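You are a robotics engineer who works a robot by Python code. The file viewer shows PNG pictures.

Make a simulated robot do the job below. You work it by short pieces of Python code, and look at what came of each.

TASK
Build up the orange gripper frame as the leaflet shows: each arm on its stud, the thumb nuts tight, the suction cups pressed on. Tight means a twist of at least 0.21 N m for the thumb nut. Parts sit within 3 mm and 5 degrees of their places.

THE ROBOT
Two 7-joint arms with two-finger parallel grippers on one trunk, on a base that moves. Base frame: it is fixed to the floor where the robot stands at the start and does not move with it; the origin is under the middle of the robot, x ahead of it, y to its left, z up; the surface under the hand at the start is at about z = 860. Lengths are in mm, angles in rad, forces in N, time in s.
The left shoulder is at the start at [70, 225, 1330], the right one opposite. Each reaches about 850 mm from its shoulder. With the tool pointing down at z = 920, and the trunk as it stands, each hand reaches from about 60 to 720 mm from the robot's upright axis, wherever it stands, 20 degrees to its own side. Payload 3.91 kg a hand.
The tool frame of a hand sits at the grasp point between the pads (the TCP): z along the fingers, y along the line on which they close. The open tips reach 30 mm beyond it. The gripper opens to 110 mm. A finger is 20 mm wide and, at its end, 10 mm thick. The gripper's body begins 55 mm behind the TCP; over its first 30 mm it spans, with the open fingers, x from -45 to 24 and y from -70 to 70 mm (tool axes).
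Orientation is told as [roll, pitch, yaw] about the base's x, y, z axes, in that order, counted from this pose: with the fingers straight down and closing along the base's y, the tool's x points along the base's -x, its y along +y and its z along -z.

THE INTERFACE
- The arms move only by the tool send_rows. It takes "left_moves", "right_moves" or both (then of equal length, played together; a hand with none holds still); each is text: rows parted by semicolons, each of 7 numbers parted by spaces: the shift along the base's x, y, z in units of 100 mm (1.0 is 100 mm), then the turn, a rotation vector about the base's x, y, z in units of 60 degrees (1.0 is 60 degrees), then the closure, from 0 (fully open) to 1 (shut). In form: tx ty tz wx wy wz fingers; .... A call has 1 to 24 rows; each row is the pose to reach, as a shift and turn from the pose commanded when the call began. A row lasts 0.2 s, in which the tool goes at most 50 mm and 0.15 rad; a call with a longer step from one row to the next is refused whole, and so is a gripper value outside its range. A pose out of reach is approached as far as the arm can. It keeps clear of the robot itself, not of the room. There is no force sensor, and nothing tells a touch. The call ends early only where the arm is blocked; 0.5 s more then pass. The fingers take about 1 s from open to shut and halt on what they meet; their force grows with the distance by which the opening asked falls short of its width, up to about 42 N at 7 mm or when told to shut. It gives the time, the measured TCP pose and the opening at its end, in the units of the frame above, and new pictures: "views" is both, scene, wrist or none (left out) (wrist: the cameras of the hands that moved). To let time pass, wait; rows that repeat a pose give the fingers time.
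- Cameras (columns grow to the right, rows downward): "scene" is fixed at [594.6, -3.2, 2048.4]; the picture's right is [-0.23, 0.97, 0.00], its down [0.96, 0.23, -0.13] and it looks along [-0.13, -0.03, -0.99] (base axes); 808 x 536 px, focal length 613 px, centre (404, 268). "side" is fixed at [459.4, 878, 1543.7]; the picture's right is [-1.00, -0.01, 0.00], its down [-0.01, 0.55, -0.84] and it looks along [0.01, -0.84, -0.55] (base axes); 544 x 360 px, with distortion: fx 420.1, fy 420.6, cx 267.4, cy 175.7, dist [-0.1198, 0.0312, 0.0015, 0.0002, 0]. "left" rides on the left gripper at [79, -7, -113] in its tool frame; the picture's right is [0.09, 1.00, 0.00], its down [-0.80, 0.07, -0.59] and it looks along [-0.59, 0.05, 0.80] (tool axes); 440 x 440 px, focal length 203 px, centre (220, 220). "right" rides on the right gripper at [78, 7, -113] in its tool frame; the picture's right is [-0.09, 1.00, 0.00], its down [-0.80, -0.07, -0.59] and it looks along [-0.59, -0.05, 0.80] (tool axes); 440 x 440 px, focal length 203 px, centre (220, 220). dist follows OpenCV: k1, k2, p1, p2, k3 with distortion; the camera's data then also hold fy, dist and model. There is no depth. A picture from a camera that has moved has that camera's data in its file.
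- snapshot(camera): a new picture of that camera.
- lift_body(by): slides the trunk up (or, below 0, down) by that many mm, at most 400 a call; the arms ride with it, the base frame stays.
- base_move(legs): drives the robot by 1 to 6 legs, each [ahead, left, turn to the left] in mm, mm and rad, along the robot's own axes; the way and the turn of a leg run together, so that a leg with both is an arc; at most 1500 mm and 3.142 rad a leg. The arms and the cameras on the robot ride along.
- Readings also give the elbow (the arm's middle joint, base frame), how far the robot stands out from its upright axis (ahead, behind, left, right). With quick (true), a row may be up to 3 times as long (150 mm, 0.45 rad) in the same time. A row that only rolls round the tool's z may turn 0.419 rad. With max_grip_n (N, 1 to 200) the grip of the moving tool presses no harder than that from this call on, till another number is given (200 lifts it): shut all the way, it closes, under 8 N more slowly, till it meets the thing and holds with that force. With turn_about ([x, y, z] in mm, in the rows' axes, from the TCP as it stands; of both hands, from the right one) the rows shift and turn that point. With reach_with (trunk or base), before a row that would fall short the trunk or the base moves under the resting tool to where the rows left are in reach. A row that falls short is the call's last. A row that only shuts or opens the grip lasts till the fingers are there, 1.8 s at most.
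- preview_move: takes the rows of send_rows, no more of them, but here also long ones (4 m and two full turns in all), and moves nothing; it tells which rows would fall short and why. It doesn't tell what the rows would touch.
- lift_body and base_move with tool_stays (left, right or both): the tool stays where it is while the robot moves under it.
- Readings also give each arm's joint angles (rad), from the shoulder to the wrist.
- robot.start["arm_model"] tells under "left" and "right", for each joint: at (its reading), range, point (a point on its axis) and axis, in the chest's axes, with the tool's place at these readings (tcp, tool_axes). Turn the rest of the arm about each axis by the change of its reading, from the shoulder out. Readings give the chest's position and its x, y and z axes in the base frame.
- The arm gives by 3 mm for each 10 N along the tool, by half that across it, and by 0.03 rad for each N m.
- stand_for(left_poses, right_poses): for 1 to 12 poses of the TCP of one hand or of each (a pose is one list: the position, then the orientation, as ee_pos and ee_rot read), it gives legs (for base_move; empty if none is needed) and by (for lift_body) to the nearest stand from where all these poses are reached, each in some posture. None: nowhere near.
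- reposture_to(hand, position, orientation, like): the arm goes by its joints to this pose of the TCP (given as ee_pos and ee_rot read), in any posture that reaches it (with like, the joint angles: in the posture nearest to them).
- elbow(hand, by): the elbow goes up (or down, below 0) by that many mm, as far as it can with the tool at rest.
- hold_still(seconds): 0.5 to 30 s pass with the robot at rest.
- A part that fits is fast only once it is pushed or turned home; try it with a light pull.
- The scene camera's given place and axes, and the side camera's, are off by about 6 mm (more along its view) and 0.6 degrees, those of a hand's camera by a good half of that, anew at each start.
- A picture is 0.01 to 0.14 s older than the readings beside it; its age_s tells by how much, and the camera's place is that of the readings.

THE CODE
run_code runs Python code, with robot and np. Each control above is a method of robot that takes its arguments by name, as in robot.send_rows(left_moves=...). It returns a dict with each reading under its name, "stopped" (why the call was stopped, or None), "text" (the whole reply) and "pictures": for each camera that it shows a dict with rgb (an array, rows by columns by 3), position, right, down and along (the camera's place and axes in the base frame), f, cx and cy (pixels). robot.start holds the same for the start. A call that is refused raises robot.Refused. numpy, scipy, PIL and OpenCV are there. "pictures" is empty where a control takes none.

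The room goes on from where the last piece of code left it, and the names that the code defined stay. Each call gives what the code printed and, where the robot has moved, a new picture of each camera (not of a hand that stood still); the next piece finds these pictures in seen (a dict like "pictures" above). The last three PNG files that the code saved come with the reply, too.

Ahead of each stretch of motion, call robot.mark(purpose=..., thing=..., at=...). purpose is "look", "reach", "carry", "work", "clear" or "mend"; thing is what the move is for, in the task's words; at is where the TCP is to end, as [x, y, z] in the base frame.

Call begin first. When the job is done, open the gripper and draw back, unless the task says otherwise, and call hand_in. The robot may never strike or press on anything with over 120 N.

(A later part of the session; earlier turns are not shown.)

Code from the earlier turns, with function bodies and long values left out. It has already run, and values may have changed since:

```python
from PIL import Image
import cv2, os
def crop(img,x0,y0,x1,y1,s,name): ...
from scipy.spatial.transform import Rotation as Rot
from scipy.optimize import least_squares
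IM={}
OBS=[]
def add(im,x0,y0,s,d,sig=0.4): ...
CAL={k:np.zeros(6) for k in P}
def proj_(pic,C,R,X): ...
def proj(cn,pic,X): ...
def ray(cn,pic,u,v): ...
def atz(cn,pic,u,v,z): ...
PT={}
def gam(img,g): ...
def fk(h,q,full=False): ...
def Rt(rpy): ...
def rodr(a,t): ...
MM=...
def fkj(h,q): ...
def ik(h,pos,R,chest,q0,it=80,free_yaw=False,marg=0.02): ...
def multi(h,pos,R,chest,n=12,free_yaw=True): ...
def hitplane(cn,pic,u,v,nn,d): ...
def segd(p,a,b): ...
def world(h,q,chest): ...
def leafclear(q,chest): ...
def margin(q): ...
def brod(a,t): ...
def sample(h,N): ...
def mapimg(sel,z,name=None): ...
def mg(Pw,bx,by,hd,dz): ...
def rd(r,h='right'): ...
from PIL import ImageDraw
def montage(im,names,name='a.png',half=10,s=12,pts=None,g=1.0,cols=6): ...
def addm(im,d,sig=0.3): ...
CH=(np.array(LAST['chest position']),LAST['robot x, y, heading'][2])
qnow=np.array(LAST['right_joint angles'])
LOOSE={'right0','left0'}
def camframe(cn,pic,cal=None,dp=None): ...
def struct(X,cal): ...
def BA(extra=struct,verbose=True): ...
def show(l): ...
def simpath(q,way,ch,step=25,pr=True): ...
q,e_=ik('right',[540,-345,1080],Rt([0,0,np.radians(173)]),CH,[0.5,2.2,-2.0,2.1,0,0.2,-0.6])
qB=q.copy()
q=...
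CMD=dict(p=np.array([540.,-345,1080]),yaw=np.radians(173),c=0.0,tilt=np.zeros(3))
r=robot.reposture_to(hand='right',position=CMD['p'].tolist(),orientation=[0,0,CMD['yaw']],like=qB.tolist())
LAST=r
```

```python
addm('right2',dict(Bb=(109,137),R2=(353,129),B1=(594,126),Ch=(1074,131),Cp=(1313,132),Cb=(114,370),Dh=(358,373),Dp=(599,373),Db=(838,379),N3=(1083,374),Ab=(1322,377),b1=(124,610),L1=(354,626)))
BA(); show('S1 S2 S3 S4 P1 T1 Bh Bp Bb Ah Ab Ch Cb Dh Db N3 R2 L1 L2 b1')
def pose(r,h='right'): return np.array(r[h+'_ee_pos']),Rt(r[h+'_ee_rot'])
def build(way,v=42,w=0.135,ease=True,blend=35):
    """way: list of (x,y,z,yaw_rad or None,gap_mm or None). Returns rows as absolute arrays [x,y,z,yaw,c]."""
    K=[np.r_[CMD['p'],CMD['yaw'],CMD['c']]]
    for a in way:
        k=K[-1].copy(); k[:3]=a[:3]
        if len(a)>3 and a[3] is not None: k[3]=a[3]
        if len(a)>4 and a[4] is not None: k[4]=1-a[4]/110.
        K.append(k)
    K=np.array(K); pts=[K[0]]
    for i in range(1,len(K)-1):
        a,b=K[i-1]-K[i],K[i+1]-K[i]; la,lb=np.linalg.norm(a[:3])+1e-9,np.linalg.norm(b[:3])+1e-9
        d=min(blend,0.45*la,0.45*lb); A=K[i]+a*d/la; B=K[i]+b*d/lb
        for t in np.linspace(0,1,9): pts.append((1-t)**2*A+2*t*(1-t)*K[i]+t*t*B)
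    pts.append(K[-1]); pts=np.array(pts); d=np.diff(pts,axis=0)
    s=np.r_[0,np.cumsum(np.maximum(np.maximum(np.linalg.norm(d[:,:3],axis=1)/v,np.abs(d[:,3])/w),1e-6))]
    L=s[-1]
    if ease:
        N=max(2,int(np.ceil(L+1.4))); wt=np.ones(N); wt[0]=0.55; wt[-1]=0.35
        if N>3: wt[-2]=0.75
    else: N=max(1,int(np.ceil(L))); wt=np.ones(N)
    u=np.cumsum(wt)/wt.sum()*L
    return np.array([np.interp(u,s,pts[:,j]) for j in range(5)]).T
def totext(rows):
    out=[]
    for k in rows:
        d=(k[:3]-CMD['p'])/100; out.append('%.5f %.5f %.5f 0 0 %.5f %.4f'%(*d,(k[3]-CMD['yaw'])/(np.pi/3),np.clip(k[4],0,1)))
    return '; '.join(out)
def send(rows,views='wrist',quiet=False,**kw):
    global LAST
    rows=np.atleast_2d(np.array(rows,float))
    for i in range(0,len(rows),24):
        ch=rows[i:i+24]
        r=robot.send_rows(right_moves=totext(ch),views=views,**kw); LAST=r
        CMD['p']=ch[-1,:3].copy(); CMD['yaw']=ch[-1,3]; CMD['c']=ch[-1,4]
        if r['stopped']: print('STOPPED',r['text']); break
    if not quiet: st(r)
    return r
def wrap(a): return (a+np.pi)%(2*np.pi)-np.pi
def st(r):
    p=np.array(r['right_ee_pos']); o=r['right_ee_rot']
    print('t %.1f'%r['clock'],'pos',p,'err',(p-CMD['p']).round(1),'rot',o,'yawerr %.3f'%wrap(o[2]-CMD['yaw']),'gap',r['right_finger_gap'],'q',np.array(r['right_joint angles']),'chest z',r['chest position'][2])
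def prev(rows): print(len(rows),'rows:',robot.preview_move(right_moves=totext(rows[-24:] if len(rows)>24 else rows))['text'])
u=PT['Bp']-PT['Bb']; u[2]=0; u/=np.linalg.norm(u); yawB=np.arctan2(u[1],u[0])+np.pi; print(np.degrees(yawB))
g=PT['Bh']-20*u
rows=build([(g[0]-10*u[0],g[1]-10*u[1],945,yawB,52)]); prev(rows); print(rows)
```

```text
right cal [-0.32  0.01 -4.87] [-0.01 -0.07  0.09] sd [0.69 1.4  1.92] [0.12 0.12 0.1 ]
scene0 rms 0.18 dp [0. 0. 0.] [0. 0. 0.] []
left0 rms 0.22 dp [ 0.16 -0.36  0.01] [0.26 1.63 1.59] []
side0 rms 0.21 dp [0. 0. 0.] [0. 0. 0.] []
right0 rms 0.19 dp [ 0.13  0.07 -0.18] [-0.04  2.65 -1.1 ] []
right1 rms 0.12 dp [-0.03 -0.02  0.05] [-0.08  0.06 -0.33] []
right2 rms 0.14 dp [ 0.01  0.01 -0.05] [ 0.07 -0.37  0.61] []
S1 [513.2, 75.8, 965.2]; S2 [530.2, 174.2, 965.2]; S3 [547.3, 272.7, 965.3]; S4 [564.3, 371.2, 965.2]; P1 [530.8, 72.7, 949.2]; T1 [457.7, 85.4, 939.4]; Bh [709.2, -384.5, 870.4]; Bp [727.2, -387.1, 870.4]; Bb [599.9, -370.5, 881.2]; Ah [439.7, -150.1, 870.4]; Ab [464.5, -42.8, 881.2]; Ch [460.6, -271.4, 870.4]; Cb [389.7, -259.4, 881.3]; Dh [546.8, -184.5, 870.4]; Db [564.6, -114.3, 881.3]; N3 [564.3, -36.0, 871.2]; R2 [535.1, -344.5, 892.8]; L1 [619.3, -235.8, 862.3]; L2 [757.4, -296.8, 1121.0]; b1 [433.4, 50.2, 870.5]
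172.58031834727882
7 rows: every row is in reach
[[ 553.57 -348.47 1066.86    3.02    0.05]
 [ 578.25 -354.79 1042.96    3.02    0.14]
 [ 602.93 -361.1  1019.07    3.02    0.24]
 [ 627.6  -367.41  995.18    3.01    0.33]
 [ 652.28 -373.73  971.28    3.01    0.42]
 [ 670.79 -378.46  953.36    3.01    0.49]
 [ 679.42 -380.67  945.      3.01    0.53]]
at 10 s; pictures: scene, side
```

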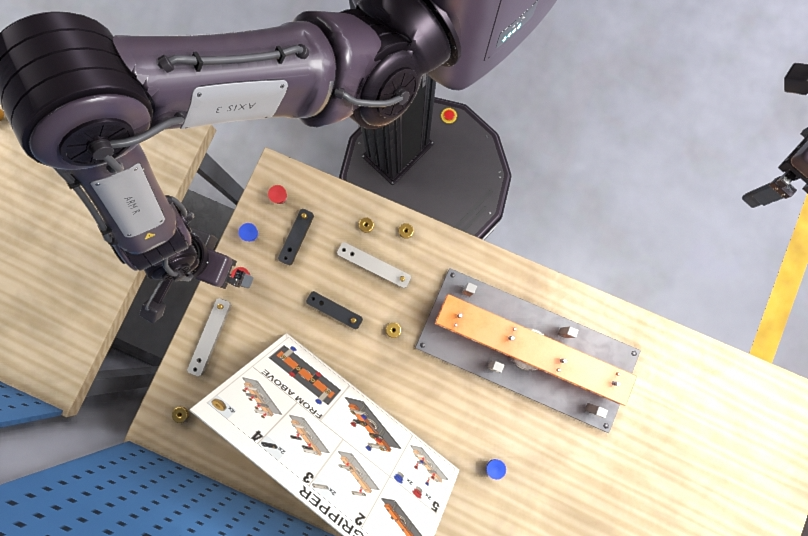

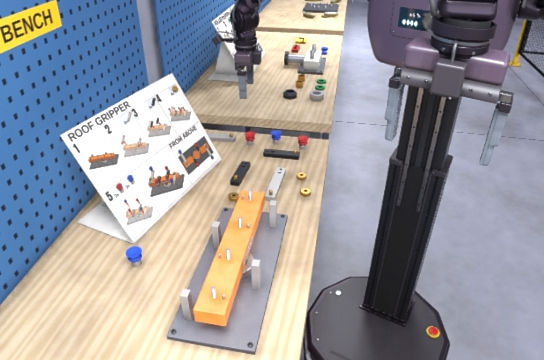

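```python
r=send(rows); IM['right3']=('right',r['pictures']['right'])
crop(r['pictures']['right']['rgb'],100,0,340,250,5,'b.png')
montage('right3','Bh Bp Bb N4'.split(),half=20,s=8)
```

```text
t 11.7 pos [ 679.2 -380.4  944.5] err [-0.2  0.3 -0.5] rot [-0.001, -0.005, 3.013] yawerr 0.001 gap 52.1 q [ 0.47  1.76 -2.05  1.36  0.01  0.39 -0.48] chest z 1429.8
at 12 s; pictures: scene, right, side, b.png, a.png
```

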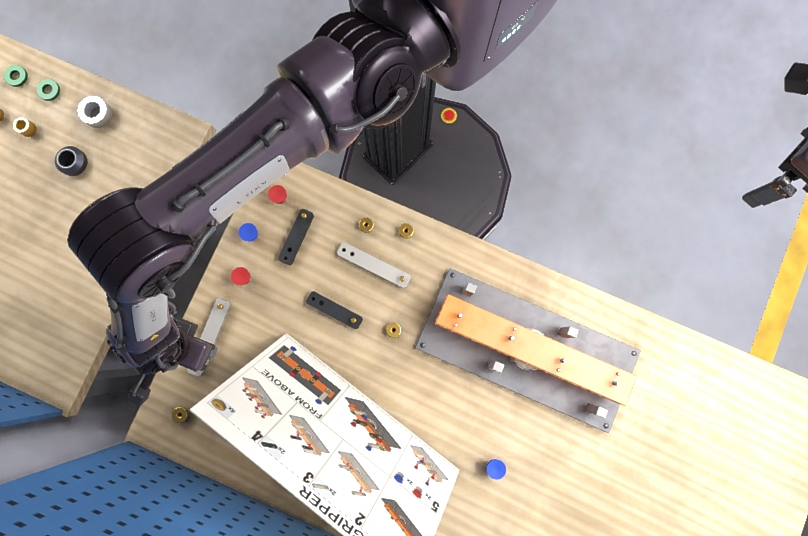

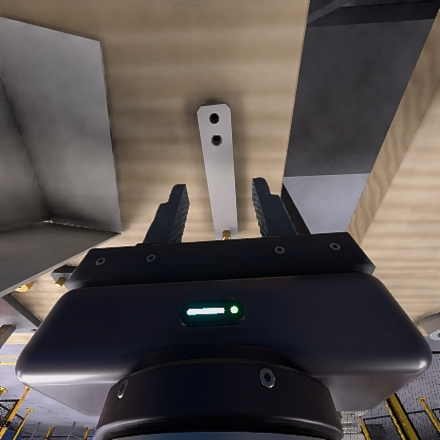

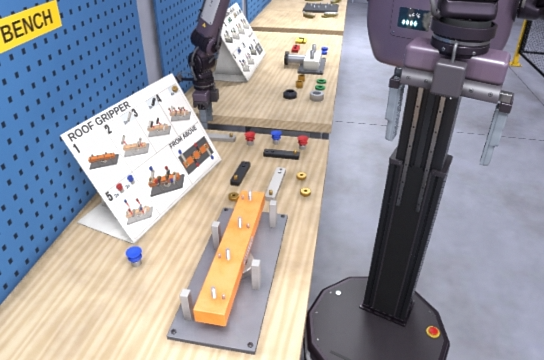

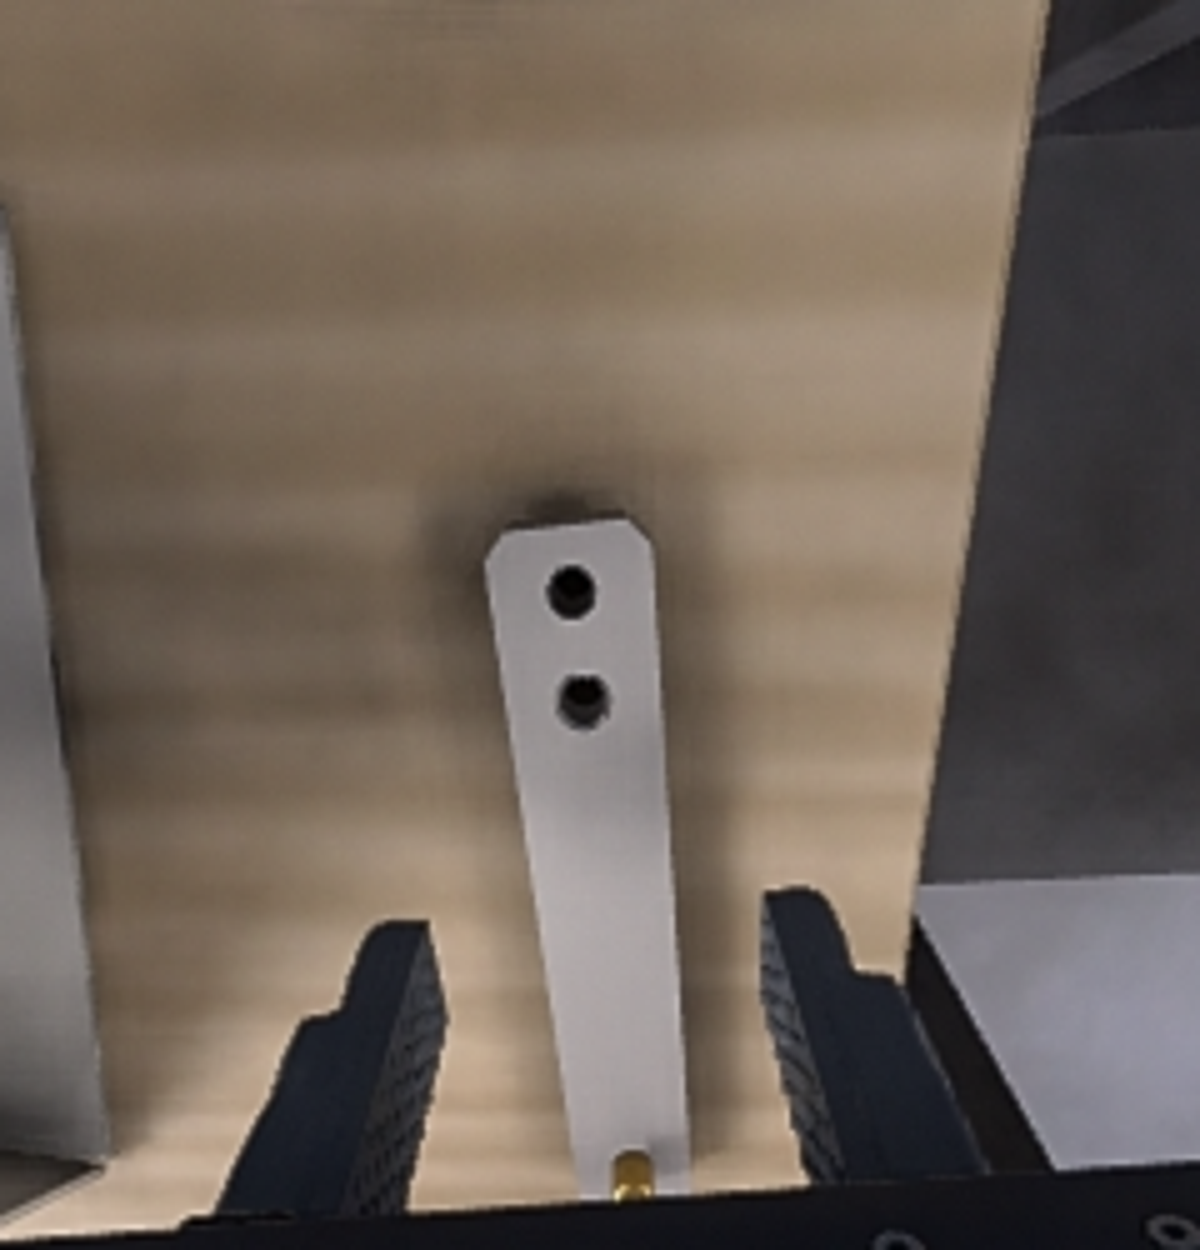

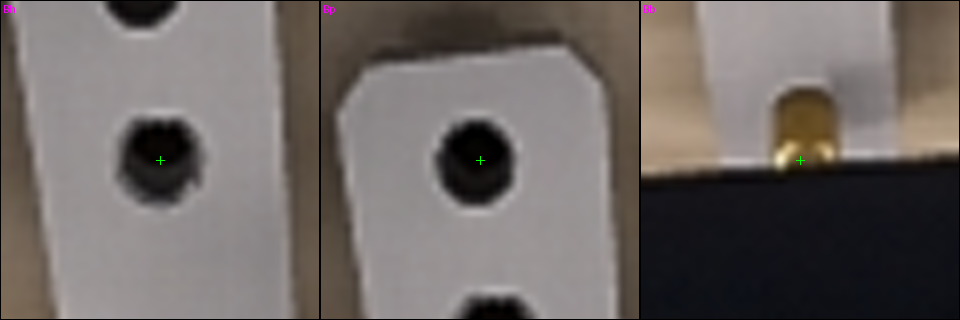

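```python
addm('right3',dict(Bh=(160,162),Bp=(476,163)),0.2)
def tiles(lst,name,s=14,half=14):
    out=[]
    for img,u,v in lst:
        out.append(np.array(Image.fromarray(img[v-half:v+half,u-half:u+half]).resize((2*half*s,2*half*s),Image.BICUBIC)))
    Image.fromarray(np.hstack(out)).save(name)
i3=gam(IM['right3'][1]['rgb'],0.6); i1=gam(IM['right1'][1]['rgb'],0.6)
tiles([(i3,184,194),(i3,256,188),(i1,148,196),(i1,292,186)],'a.png')
def ortho(cn,pic,c,ex,ey,W,H,s,name=None,g=1.0,grid=None):
    # image col along ex, row along ey, centred on c
    xs=(np.arange(int(W*s))+0.5)/s-W/2; ys=(np.arange(int(H*s))+0.5)/s-H/2
    Xg=np.array(c)+xs[None,:,None]*np.array(ex)+ys[:,None,None]*np.array(ey)
    uv=proj(cn,pic,Xg.reshape(-1,3)).reshape(len(ys),len(xs),2).astype(np.float32)-0.5
    im=cv2.remap(gam(pic['rgb'],g),uv[...,0],uv[...,1],cv2.INTER_CUBIC)
    if name: Image.fromarray(im).save(name)
    return im
BA(); show('Bh Bp Bb S1')
vv=np.cross([0,0,1],u)
ortho(*IM['right3'],PT['Bh'],u,-vv,100,50,12,'b.png')
ortho(*IM['right2'],PT['Dh']*0.5+PT['Db']*0.5*np.array([1,1,0])+[0,0,PT['Dh'][2]/2],[0.25,0.968,0],[0.968,-0.25,0],140,70,10,'c.png')
```

```text
right cal [-0.32 -0.02 -4.93] [-0.01 -0.07  0.09] sd [0.65 1.39 1.89] [0.12 0.12 0.1 ]
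scene0 rms 0.18 dp [0. 0. 0.] [0. 0. 0.] []
left0 rms 0.22 dp [ 0.15 -0.36  0.01] [0.32 1.66 1.59] []
side0 rms 0.21 dp [0. 0. 0.] [0. 0. 0.] []
right0 rms 0.19 dp [ 0.15  0.1  -0.17] [-0.1   2.76 -0.99] []
right1 rms 0.12 dp [-0.03 -0.03  0.05] [-0.04  0.08 -0.33] []
right2 rms 0.14 dp [-0.01  0.03 -0.05] [-0.   -0.44  0.55] []
right3 rms 0.01 dp [ 0.02 -0.02 -0.01] [0.05 0.03 0.02] []
Bh [709.1, -384.5, 870.5]; Bp [727.1, -386.6, 870.5]; Bb [599.9, -370.4, 881.4]; S1 [513.2, 75.7, 965.4]
at 12 s; pictures: a.png, b.png, c.png
```

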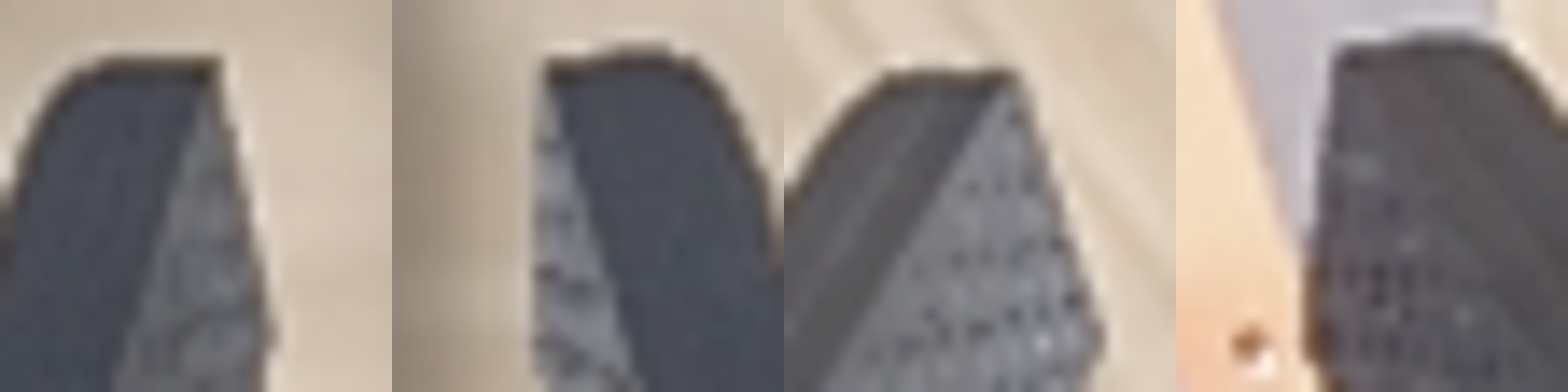

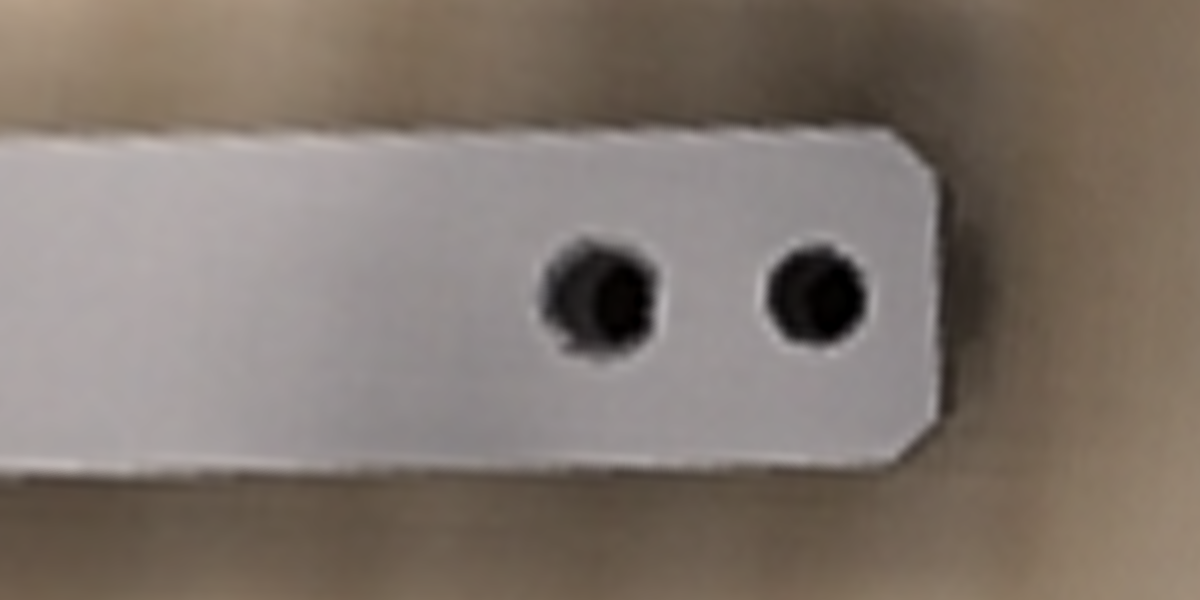

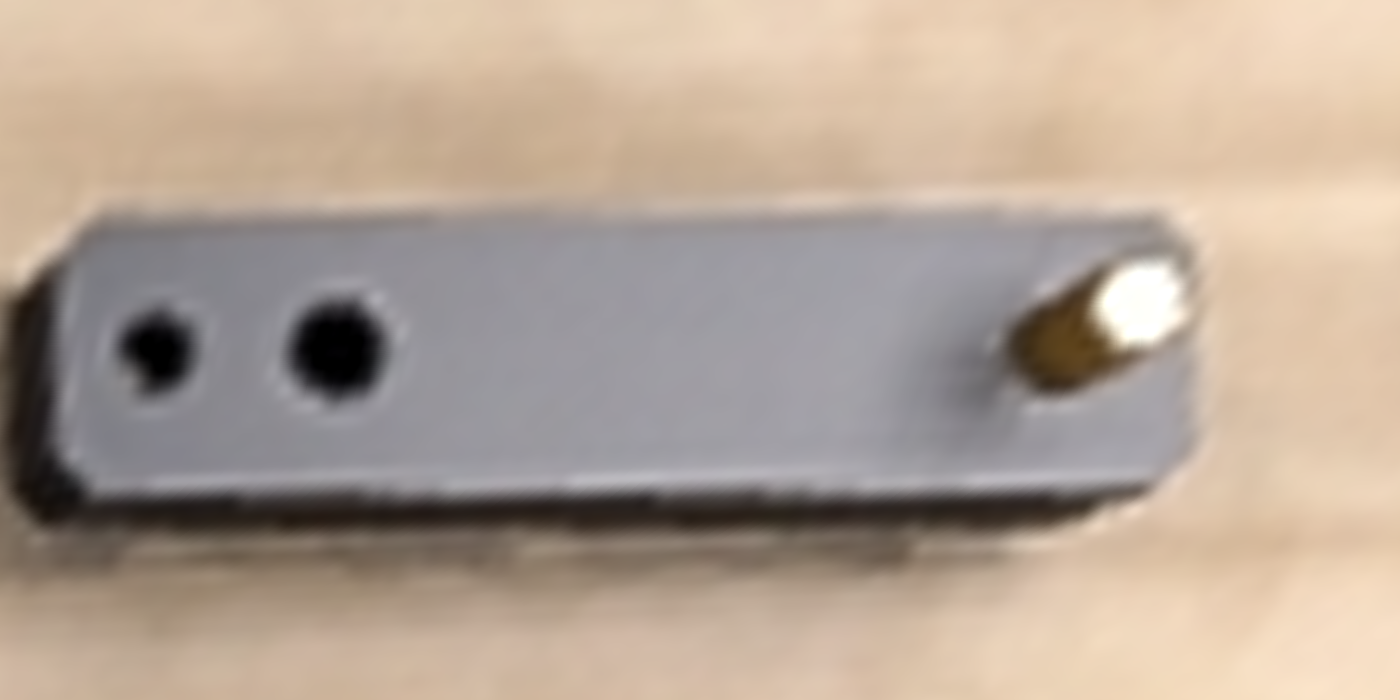

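```python
pT,RT=pose(LAST); pic=IM['right3'][1]
Rc0=RT.T@pic['_R']; Cc0=RT.T@(np.array(pic['position'])-pT); print(Cc0,'\n',Rc0)
TOOLPIC=dict(position=Cc0,right=Rc0[:,0],down=Rc0[:,1],along=Rc0[:,2],f=pic['f'],cx=220.,cy=220.)
FO=[(185.7,184.3,1,-52.1),(252.9,178.4,1,52.1),(150.6,187.1,1,-109.9),(289.4,175.4,1,109.9),(189.6,204.6,-1,-52.1),(156.8,206.3,-1,-109.9)]
for u_,v_,sx,gp in FO: print(sx,gp/2,atz('right',TOOLPIC,u_,v_,30), proj('right',TOOLPIC,np.array([10*sx,gp/2,30])))
```

```text
[  78.39    8.43 -111.9 ] 
 [[-0.09 -0.8  -0.59]
 [ 1.   -0.07 -0.05]
 [ 0.   -0.59  0.8 ]]
1 -26.05 [ 11.21 -25.56  30.  ] [[185.38 185.73]]
1 26.05 [11.59 27.28 30.  ] [[251.3  180.41]]
1 -54.95 [ 11.25 -53.94  30.  ] [[149.83 188.6 ]]
1 54.95 [11.62 55.14 30.  ] [[288.91 177.38]]
-1 -26.05 [ -7.73 -25.86  30.  ] [[189.85 206.87]]
-1 -54.95 [ -6.97 -53.98  30.  ] [[156.67 209.35]]
at 12 s; pictures: none, as the robot has not moved
```

```python
def chk(p,o,pic):
    R=Rt(o); Rc=np.array([pic['right'],pic['down'],pic['along']]).T
    d=Rot.from_matrix((R.T@Rc)@Rc0.T).as_rotvec()
    print((R.T@(np.array(pic['position'])-p)).round(2),(d*1000).round(1), 'age',pic['age_s'])
chk([442.2,-323.2,1157.2],[0.001,0,0.001],IM['right0'][1])
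chk([578.4,150.6,1256.5],[0.002,0.002,1.049],IM['right1'][1])
chk([539.1,-345.5,1078.7],[-0.001,0,3.02],IM['right2'][1])
chk(LAST['right_ee_pos'],LAST['right_ee_rot'],IM['right3'][1])
chk(LAST['right_ee_pos'],LAST['right_ee_rot'],seen['right'])
s=robot.snapshot(camera='right'); print(s['text']); print(s['pictures']['right']['position'],IM['right3'][1]['position'],seen['right']['position'])
for p,o,k in [([502.9,94.3,1208.9],[0.002,0.001,0],'left0'),([247.5,411.5,1308.2],[0.002,0.002,1.046],'left1')]:
    print(Rt(o).T@(IM[k][1]['position']-np.array(p)))
```

```text
[  79.69    9.49 -112.79] [-2.6  0.9  2.8] age 0.047
[  79.82    7.64 -113.33] [-3.2 -0.3  2.7] age 0.035
[  78.77    5.57 -113.01] [-3.8 -0.5  0.6] age 0.05
[  78.39    8.43 -111.9 ] [0. 0. 0.] age 0.029
[  78.39    8.43 -111.9 ] [0. 0. 0.] age 0.029
taken
[ 756.4 -399.  1056. ] [ 756.4 -399.  1056. ] [ 756.4 -399.  1056. ]
[  78.41   -6.97 -113.54]
[  78.19   -5.62 -114.56]
at 12 s; pictures: none, as the robot has not moved
```

```python
def fr(k):
    pic=IM[k][1]; R=np.array([pic['right'],pic['down'],pic['along']]).T; return np.array(pic['position']),R
for a,b in (('right0','left0'),('right1','left1')):
    Ca,Ra=fr(a); Cb,Rb=fr(b); print(Ra.T@(Cb-Ca),np.linalg.norm(Cb-Ca),Rot.from_matrix(Ra.T@Rb).as_rotvec()*1000, Ra[2]*1000,Rb[2]*1000,Ca[2],Cb[2])
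print(IM['right3'][1]['right'].tolist(),IM['right3'][1]['down'].tolist())
```

```text
[404.94  51.94 -26.61] 409.1621438989682 [  -1.78  105.68 -143.2 ] [   0.7  593.7 -804.7] [   0.5  595.2 -803.6] 1270.0 1322.5
[408.    51.88 -26.37] 412.14741294832845 [   0.52  103.3  -141.58] [   2.2  593.  -805.2] [   1.5  592.8 -805.3] 1370.0 1422.9
[-0.2146, -0.9767, -0.0034] [-0.7827, 0.1699, 0.5988]
at 12 s; pictures: none, as the robot has not moved
```

```python
RAW={'right0':([442.2,-323.2,1157.2],[0.001,0,0.001],None),'right1':([578.4,150.6,1256.5],[0.002,0.002,1.049],None),'right2':([539.1,-345.5,1078.7],[-0.001,0,3.02],[540,-345,1080]),'right3':(LAST['right_ee_pos'],LAST['right_ee_rot'],CMD['p'].copy())}
Rm=Rot.from_matrix([Rt(RAW[k][1]).T@IM[k][1]['_R'] for k in RAW]).mean().as_matrix(); Cm=np.array([78.5,7.0,-113.0]); print(Rm.round(4).tolist())
def fuse(pic,p,o,cmd=None):
    Rc=np.array([pic['right'],pic['down'],pic['along']]).T
    R=Rot.from_matrix([Rt(o),Rc@Rm.T]).mean().as_matrix()
    ps=[np.array(p,float),np.array(pic['position'])-R@Cm]+([np.array(cmd,float)] if cmd is not None else [])
    pT=np.mean(ps,0); Rc=R@Rm
    return dict(rgb=pic['rgb'],position=pT+R@Cm,right=Rc[:,0],down=Rc[:,1],along=Rc[:,2],f=pic['f'],cx=pic['cx'],cy=pic['cy'],pT=pT,RT=R,raw=ps)
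for k,(p,o,c) in RAW.items(): IM[k]=('right',fuse(IM[k][1],p,o,c))
def keep(name,r=None,usecmd=True):
    r=r or LAST; pic=r['pictures'].get('right') or robot.snapshot(camera='right')['pictures']['right']
    IM[name]=('right',fuse(pic,r['right_ee_pos'],r['right_ee_rot'],CMD['p'].copy() if usecmd else None)); return IM[name][1]
TOOLPIC=dict(position=Cm,right=Rm[:,0],down=Rm[:,1],along=Rm[:,2],f=203.3,cx=220.,cy=220.)
_struct=struct
def struct2(X,cal):
    r=_struct(X,cal); C,R=camframe('right',TOOLPIC,cal)
    for u_,v_,sx,gp in FO[:4]:
        r.extend((proj_(TOOLPIC,C,R,np.array([10*sx,gp/2,30]))[0]-[u_,v_])/[0.7,1.5])
    r.append((np.linalg.norm(X['S4']-X['S1'])-300)/0.5)
    return r
import inspect
def BA(extra=struct2,verbose=True):
    cnt={}
    for o in OBS: cnt.setdefault(o[1],[]).append(o)
    names=[n_ for n_ in cnt if len(cnt[n_])>=2]
    for n_ in names:
        if n_ not in PT:
            o=cnt[n_][0]; PT[n_]=atz(*IM[o[0]],o[2],o[3],880)
    cams=list(CAL); idx={n_:i for i,n_ in enumerate(names)}; by={}
    for o in OBS:
        if o[1] in idx: by.setdefault(o[0],[]).append(o)
    hims=[im for im in by if IM[im][0] in('left','right')]
    arr={im:(np.array([idx[o[1]] for o in l]),np.array([[o[2],o[3]] for o in l]),np.array([o[4] for o in l])[:,None]) for im,l in by.items()}
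    sg={'scene':[4,4,7,.007,.007,.007],'side':[4,4,7,.007,.007,.007],'left':[2.5,2.5,4,.004,.004,.004],'right':[2.5,2.5,4,.004,.004,.004]}
    nc=6*len(cams); nh=6*len(hims)
    def un(x): return {c:x[6*i:6*i+6] for i,c in enumerate(cams)},{c:x[nc+6*i:nc+6*i+6] for i,c in enumerate(hims)}, x[nc+nh:].reshape(-1,3)
    def f(x):
        cal,dp,X=un(x); r=[]
        for im,(ii,uv,s) in arr.items():
            cn,pic=IM[im]; C,R=camframe(cn,pic,cal,dp.get(im,np.zeros(6)))
            r.append(((proj_(pic,C,R,X[ii])-uv)/s).ravel())
        for c in cams: r.append(cal[c]/sg[c])
        for im in hims: r.append(dp[im]/np.array([.6,.6,.6,.0012,.0012,.0012])/(1.7 if im in LOOSE else 1))
        if extra: r.append(np.array(extra({n_:X[i] for n_,i in idx.items()},cal)))
        return np.concatenate(r)
    x0=np.concatenate([CAL[c] for c in cams]+[IM[im][1].get('dp',np.zeros(6)) for im in hims]+[PT[n_] for n_ in names])
    s=least_squares(f,x0,loss='soft_l1',f_scale=2,x_scale='jac',max_nfev=12)
    cal,dp,X=un(s.x)
    for c in cams: CAL[c]=cal[c].copy()
    for im in hims: IM[im][1]['dp']=dp[im].copy()
    for n_ in names: PT[n_]=X[idx[n_]].copy()
    cov=np.linalg.inv(s.jac.T@s.jac); i=cams.index('right')*6
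    if verbose:
        print('right cal',CAL['right'][:3],np.degrees(CAL['right'][3:]),'sd',np.sqrt(np.diag(cov)[i:i+3]),np.degrees(np.sqrt(np.diag(cov)[i+3:i+6])))
        for im,(ii,uv,sg_) in list(arr.items())[-5:]:
            e_=proj(*IM[im],X[ii])-uv; d=dp.get(im,np.zeros(6))
            print(im,'rms',np.sqrt((e_**2).mean()).round(2),'dp',d[:3],(d[3:]*1000),[(names[i],e_[j].round(1).tolist()) for j,i in enumerate(ii) if np.abs(e_[j]).max()>0.8])
    return names
BA(); show('S1 S2 S3 S4 T1 Bh Bp Bb Ah Ab Ch Cb Dh Db N3 R2 L1')
for u_,v_,sx,gp in FO: print(sx,gp/2,atz('right',TOOLPIC,u_,v_,30))
```

```text
[[-0.0891, -0.8009, -0.5921], [0.996, -0.0714, -0.0534], [0.0005, -0.5945, 0.8041]]
right cal [ 0.08  0.56 -4.71] [ 0.09 -0.03  0.1 ] sd [0.43 0.69 0.9 ] [0.11 0.1  0.09]
side0 rms 0.2 dp [0. 0. 0.] [0. 0. 0.] []
right0 rms 0.19 dp [ 0.48 -0.27 -0.63] [ 0.57  1.88 -0.71] []
right1 rms 0.13 dp [-0.2  -0.19 -0.14] [ 0.05 -0.14 -0.27] []
right2 rms 0.14 dp [-0.44  0.08 -0.01] [ 0.03 -0.87  0.56] []
right3 rms 0.02 dp [ 0.26 -0.35 -0.14] [0.29 0.17 0.1 ] []
S1 [513.2, 75.8, 965.1]; S2 [530.2, 174.3, 965.1]; S3 [547.2, 272.8, 965.2]; S4 [564.2, 371.3, 965.1]; T1 [457.8, 85.5, 939.3]; Bh [709.0, -384.7, 870.4]; Bp [727.1, -386.8, 870.4]; Bb [599.9, -370.9, 881.2]; Ah [439.6, -150.2, 870.4]; Ab [464.4, -42.8, 881.2]; Ch [460.6, -271.7, 870.4]; Cb [389.7, -259.7, 881.2]; Dh [546.8, -184.7, 870.4]; Db [564.7, -114.4, 881.3]; N3 [564.4, -36.0, 871.2]; R2 [535.1, -344.9, 893.0]; L1 [619.4, -236.0, 862.2]
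1 -26.05 [ 10.5  -26.51  30.  ]
1 26.05 [10.73 26.73 30.  ]
1 -54.95 [ 10.62 -55.05  30.  ]
1 54.95 [10.68 54.85 30.  ]
-1 -26.05 [ -8.56 -26.82  30.  ]
-1 -54.95 [ -7.7 -55.1  30. ]
at 12 s; pictures: none, as the robot has not moved
```

```python
def unit(v): v=np.array(v,float); v[2]=0; return v/np.linalg.norm(v)
def gaprow(gap): return np.r_[CMD['p'],CMD['yaw'],1-gap/110.]
u=unit(PT['Bp']-PT['Bb']); yawB=np.arctan2(u[1],u[0])+np.pi; g=PT['Bh']-20*u
ZG=891.5
rows=build([(g[0],g[1],915,yawB,48),(g[0],g[1],ZG,yawB,48)],v=28)
rows=np.vstack([rows,np.r_[rows[-1,:4],1]])
r=send(rows); pic=keep('g1')
def toolortho(pic,z,name,c=(20,0),W=110,H=60,s=12,g=0.8):
    tp=dict(TOOLPIC); tp['rgb']=pic['rgb']
    im=ortho('right',tp,[c[0],c[1],z],[1,0,0],[0,1,0],W,H,s,None,g); im=Image.fromarray(im); d=ImageDraw.Draw(im)
    for x in range(-100,101,10):
        X=(x-c[0]+W/2)*s; d.line([X,0,X,10],fill=(0,255,0)); d.text((X+2,10),str(x),fill=(0,255,0))
    for y in range(-60,61,10):
        Y=(y-c[1]+H/2)*s; d.line([0,Y,10,Y],fill=(0,255,0)); d.text((12,Y-4),str(y),fill=(0,255,0))
    im.save(name); return np.array(im)
toolortho(pic,ZG-870.4,'a.png');
```

```text
t 13.6 pos [ 689.6 -381.5  890.9] err [ 0.4  0.7 -0.6] rot [0.003, -0.001, 3.021] yawerr 0.004 gap 26.9 q [ 0.43  1.55 -2.15  1.15  0.16  0.39 -0.33] chest z 1429.8
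at 14 s; pictures: scene, right, side, a.png
```

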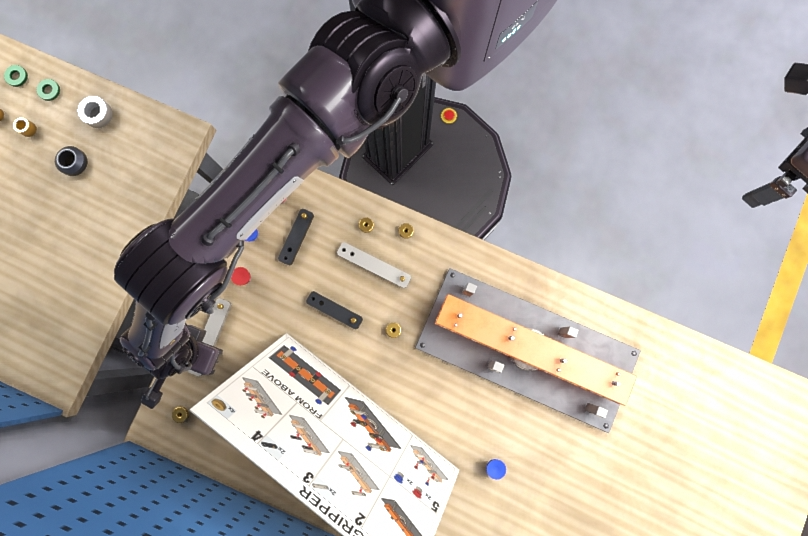

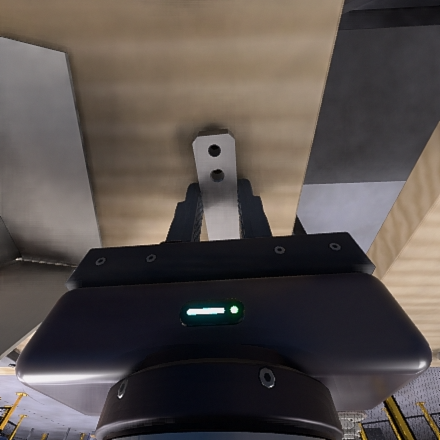

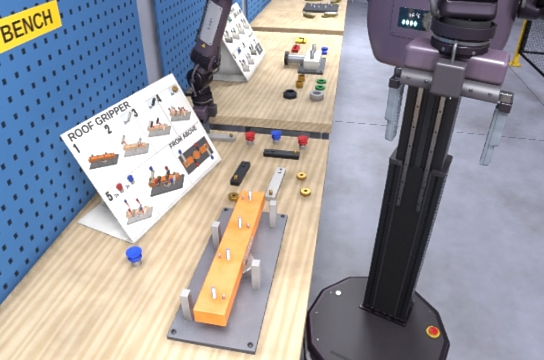

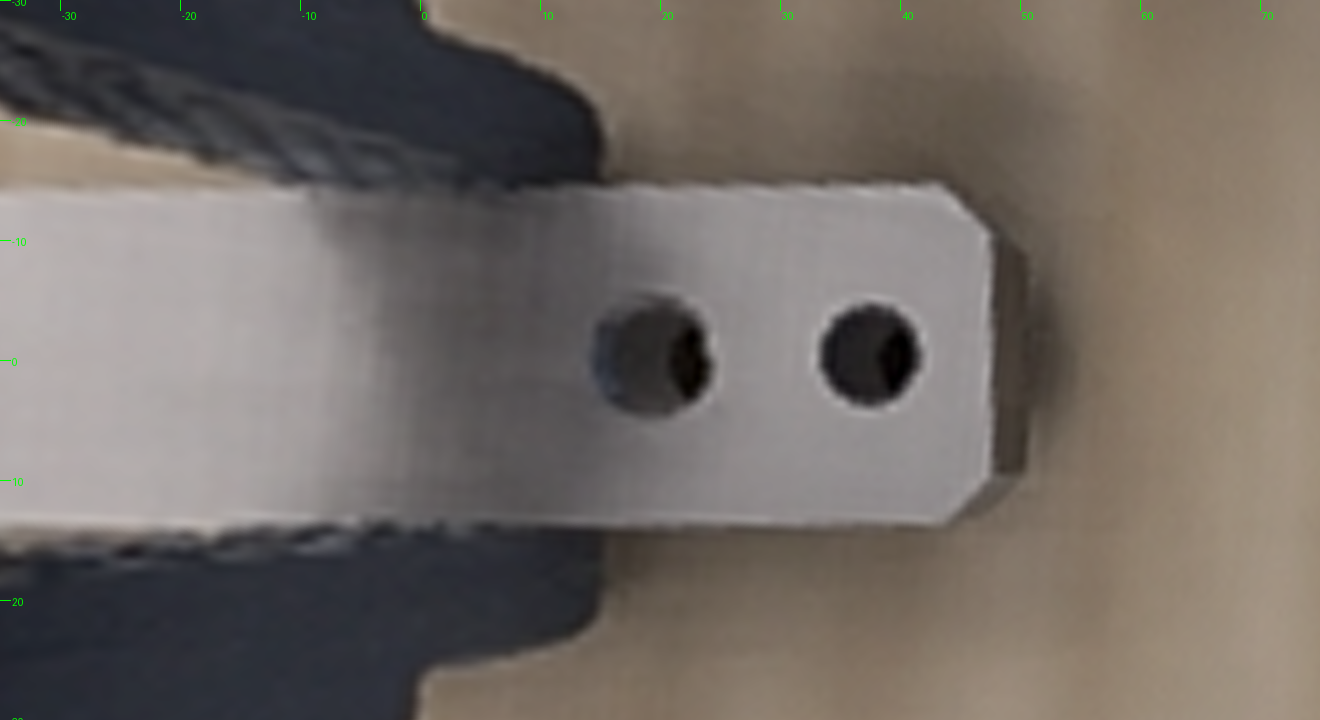

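```python
def frame_axes():
    d=unit(PT['S4']-PT['S1']); return np.array([d[1],-d[0],0]),d   # nF: away from robot, eF: along the beam to the left
nF,eF=frame_axes(); YF=np.arctan2(nF[1],nF[0])+np.pi; print(np.degrees(YF))
t1=PT['S1']-19.4*nF; h=t1-32*eF
robot.mark(purpose='carry',thing='grey arm',at=[t1[0],t1[1],972.5])
rows=build([(686,-382,955),(570,-335,995),(530,-130,1008,YF),(h[0],h[1],1008,YF)],blend=70); prev(rows)
r=send(rows); pic=keep('h1')
montage('h1','S1 P1 S2 P2 S3 T1 T2 O1 O2 b2'.split(),half=20,s=7,cols=5)
toolortho(pic,21.1,'b.png');
```

```text
170.19898769695845
15 rows: every row is in reach
t 17.1 pos [ 487.7   47.6 1007.7] err [-0.9  0.  -0.3] rot [0.003, 0.0, 2.966] yawerr -0.005 gap 26.9 q [ 0.71  1.32 -1.25  2.14 -1.23 -0.44  0.36] chest z 1430.1
at 17 s; pictures: scene, right, side, a.png, b.png
```

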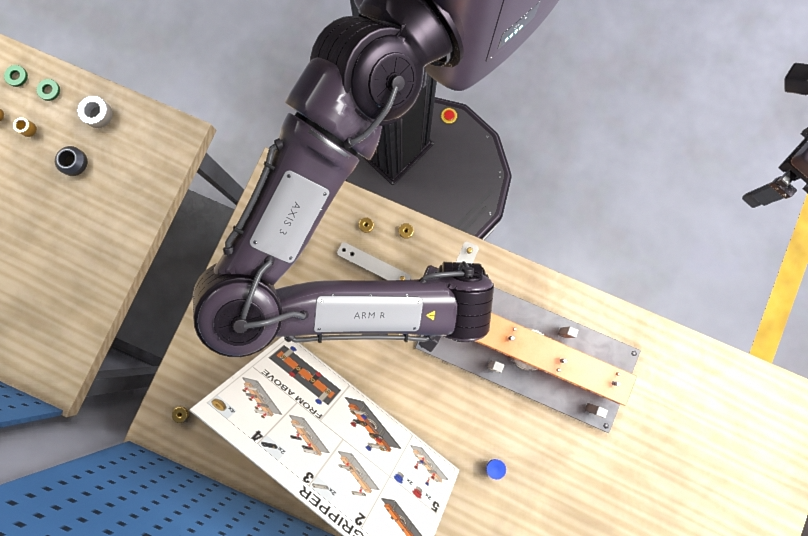

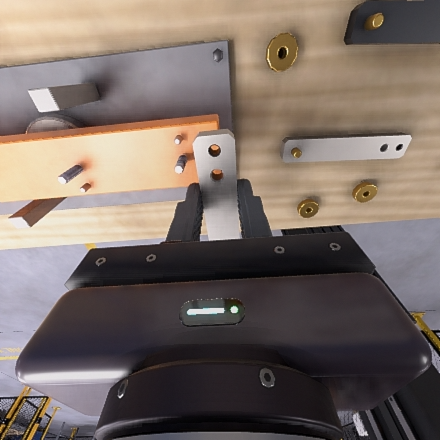

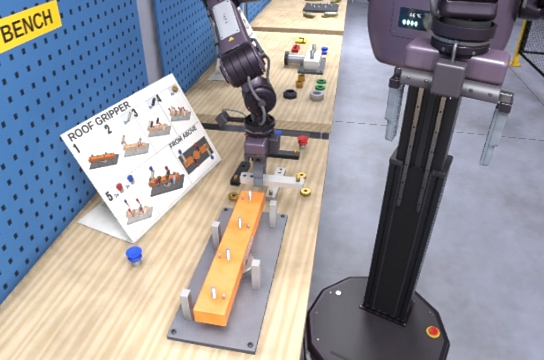

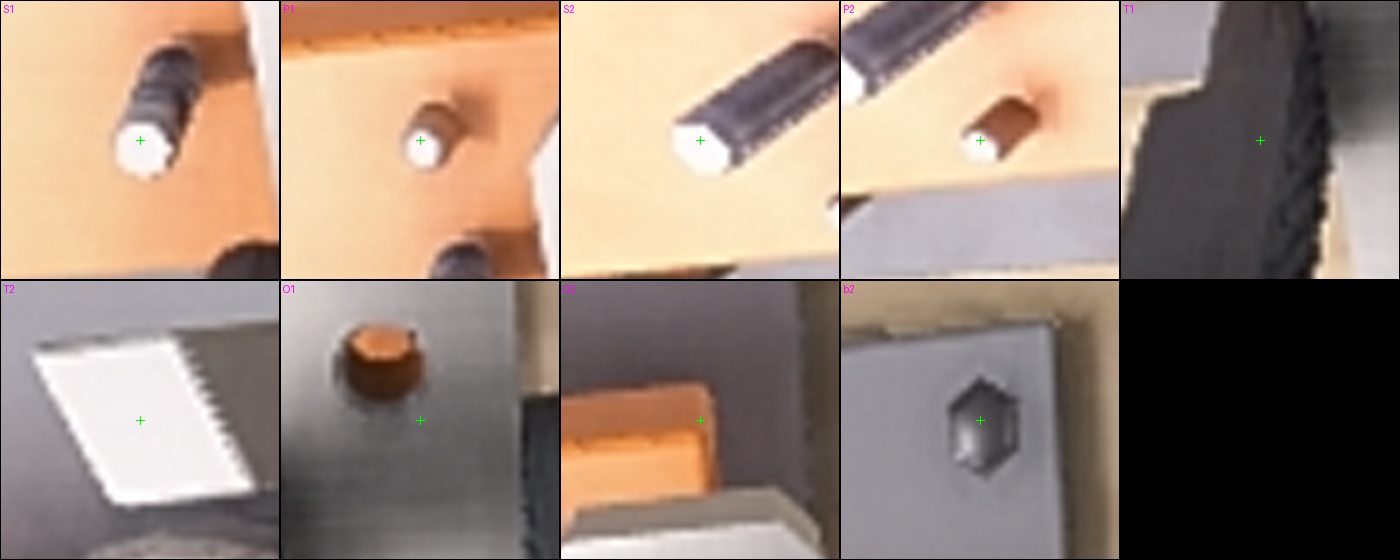

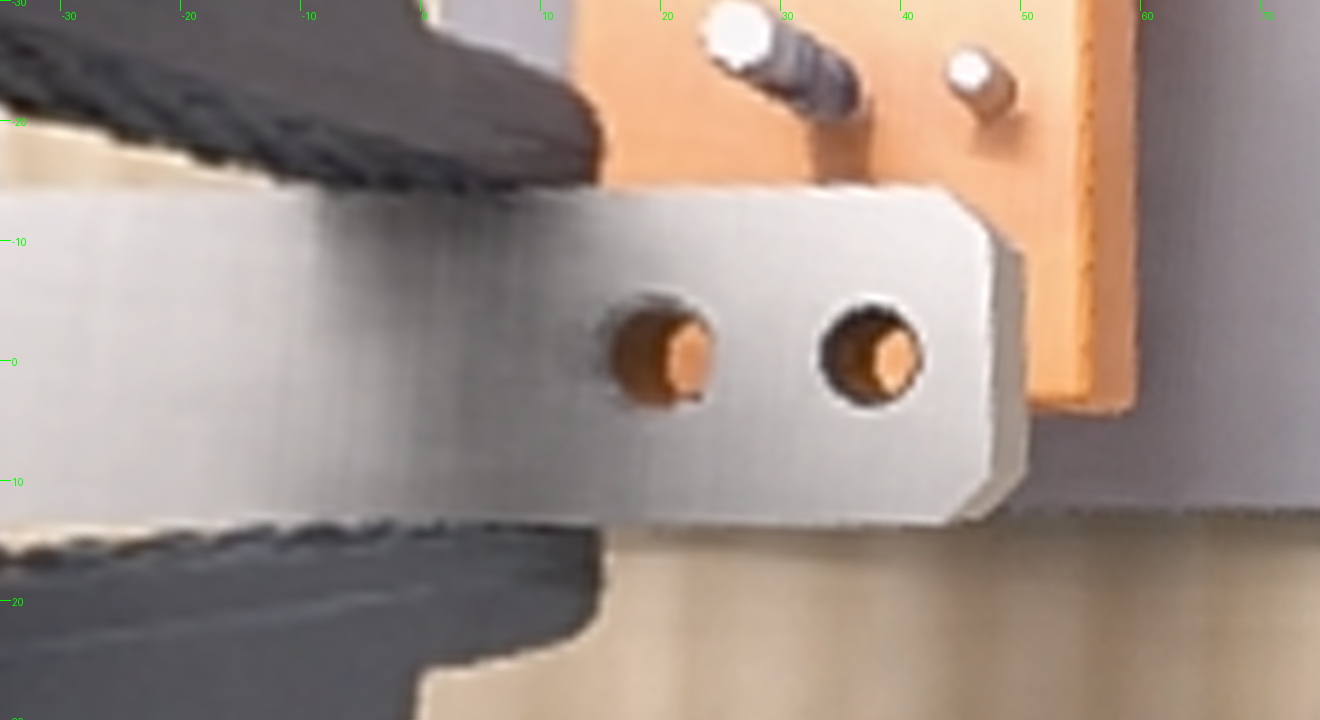

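```python
addm('h1',dict(S1=(143,149),P1=(422,150),S2=(702,148),P2=(982,146),T2=(144,422),O2=(706,431),b2=(982,431)),0.25)
montage('h1','N3 N1 N2 Ah Ap Ab Db'.split(),half=20,s=7,cols=4)
```

```text
at 17 s; pictures: a.png
```

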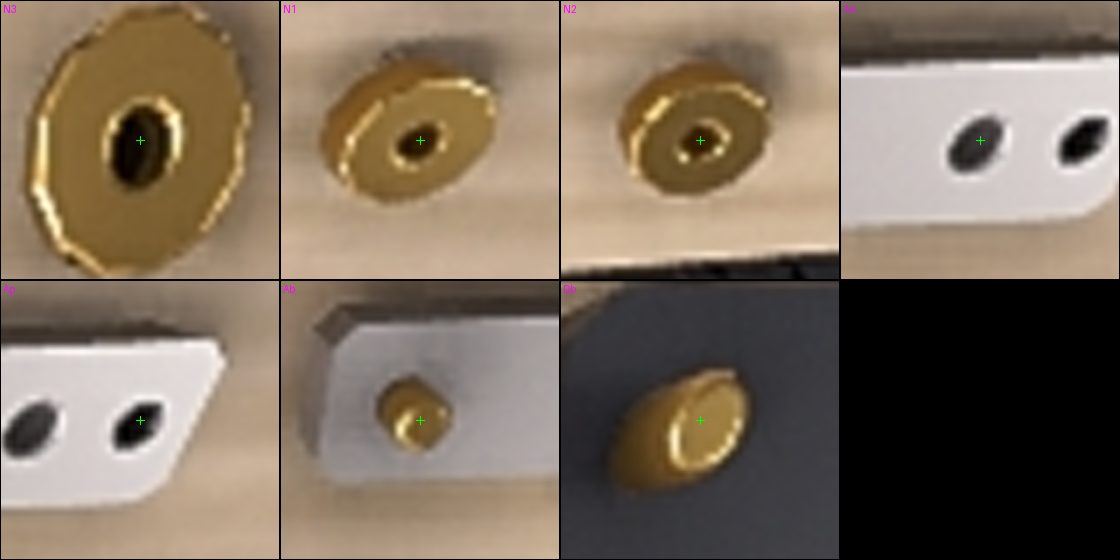

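```python
addm('h1',dict(N3=(141,144),N1=(418,143),N2=(700,143),Ah=(976,145),Ap=(138,425),Ab=(421,424),Db=(709,422)),0.3)
BA(); show('S1 P1 S2 S3 S4 T1 T2 Ah Ap Ab Ch Cb Dh Db N3')
def tool_of(pic):
    C,R=camframe('right',pic); Ct,Rt_=camframe('right',TOOLPIC)
    RT=R@Rt_.T; return C-RT@Ct,RT
def align(pic,k,hx,hy=-0.3,hz=27,ang=0.0):
    pT,RT=tool_of(pic); hole=pT+RT@np.array([hx,hy,hz]); nF,eF=frame_axes()
    dv=PT['S'+k]-hole; xa=RT@np.array([np.cos(ang),np.sin(ang),0]); dy=wrap(np.arctan2(nF[1],nF[0])-np.arctan2(xa[1],xa[0]))
    print('tool',pT,'vs cmd',pT-CMD['p'],'tilt',(RT[:2,2]*1000),'to stud: n %.2f e %.2f z %.2f'%(dv@nF,dv@eF,dv[2]),'dyaw %.4f'%dy)
    return dv,dy
dv,dy=align(pic,'1',19.4)
```

```text
right cal [-0.1   0.22 -5.08] [0.03 0.02 0.09] sd [0.37 0.65 0.87] [0.09 0.08 0.08]
right0 rms 0.2 dp [ 0.37 -0.23 -0.61] [ 0.77  1.62 -0.69] []
right1 rms 0.13 dp [-0.12 -0.25 -0.29] [ 0.28 -0.25 -0.  ] []
right2 rms 0.14 dp [-0.41  0.12 -0.05] [-0.11 -1.07  0.69] []
right3 rms 0.02 dp [ 0.3  -0.25 -0.1 ] [0.21 0.2  0.11] []
h1 rms 0.09 dp [-0.22 -0.32 -0.01] [-0.04  0.32 -0.42] []
S1 [512.8, 75.8, 965.6]; P1 [530.5, 72.9, 949.6]; S2 [529.9, 174.3, 965.7]; S3 [546.8, 272.8, 965.7]; S4 [563.9, 371.3, 965.6]; T1 [457.5, 85.4, 939.5]; T2 [584.9, 164.7, 939.5]; Ah [439.5, -150.0, 870.4]; Ap [435.5, -168.1, 870.5]; Ab [464.3, -42.9, 881.7]; Ch [460.5, -271.7, 870.5]; Cb [389.6, -259.8, 881.7]; Dh [546.7, -184.7, 870.4]; Db [564.8, -115.0, 881.8]; N3 [564.4, -36.0, 871.3]
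tool [ 488.7    47.39 1007.16] vs cmd [ 0.09 -0.2  -0.84] tilt [-1.59 -3.77] to stud: n -0.45 e 31.98 z -14.53 dyaw 0.0026
at 17 s; pictures: none, as the robot has not moved
```

```python
p=CMD['p']+[dv[0],dv[1],0]
r=send(build([(p[0],p[1],1002,CMD['yaw']+dy)],v=20)); pic=keep('h2')
montage('h2','S2 P2 T2 O2 b2 N3 Ah Ap N1 N2'.split(),half=20,s=7,cols=5)
toolortho(pic,21.1,'b.png');
```

```text
t 18.2 pos [ 493.1   78.5 1001.9] err [-0.5 -0.7 -0.1] rot [0.003, -0.001, 2.968] yawerr -0.005 gap 26.9 q [ 0.74  1.21 -1.23  2.04 -1.28 -0.44  0.36] chest z 1430.1
at 18 s; pictures: scene, right, side, a.png, b.png
```

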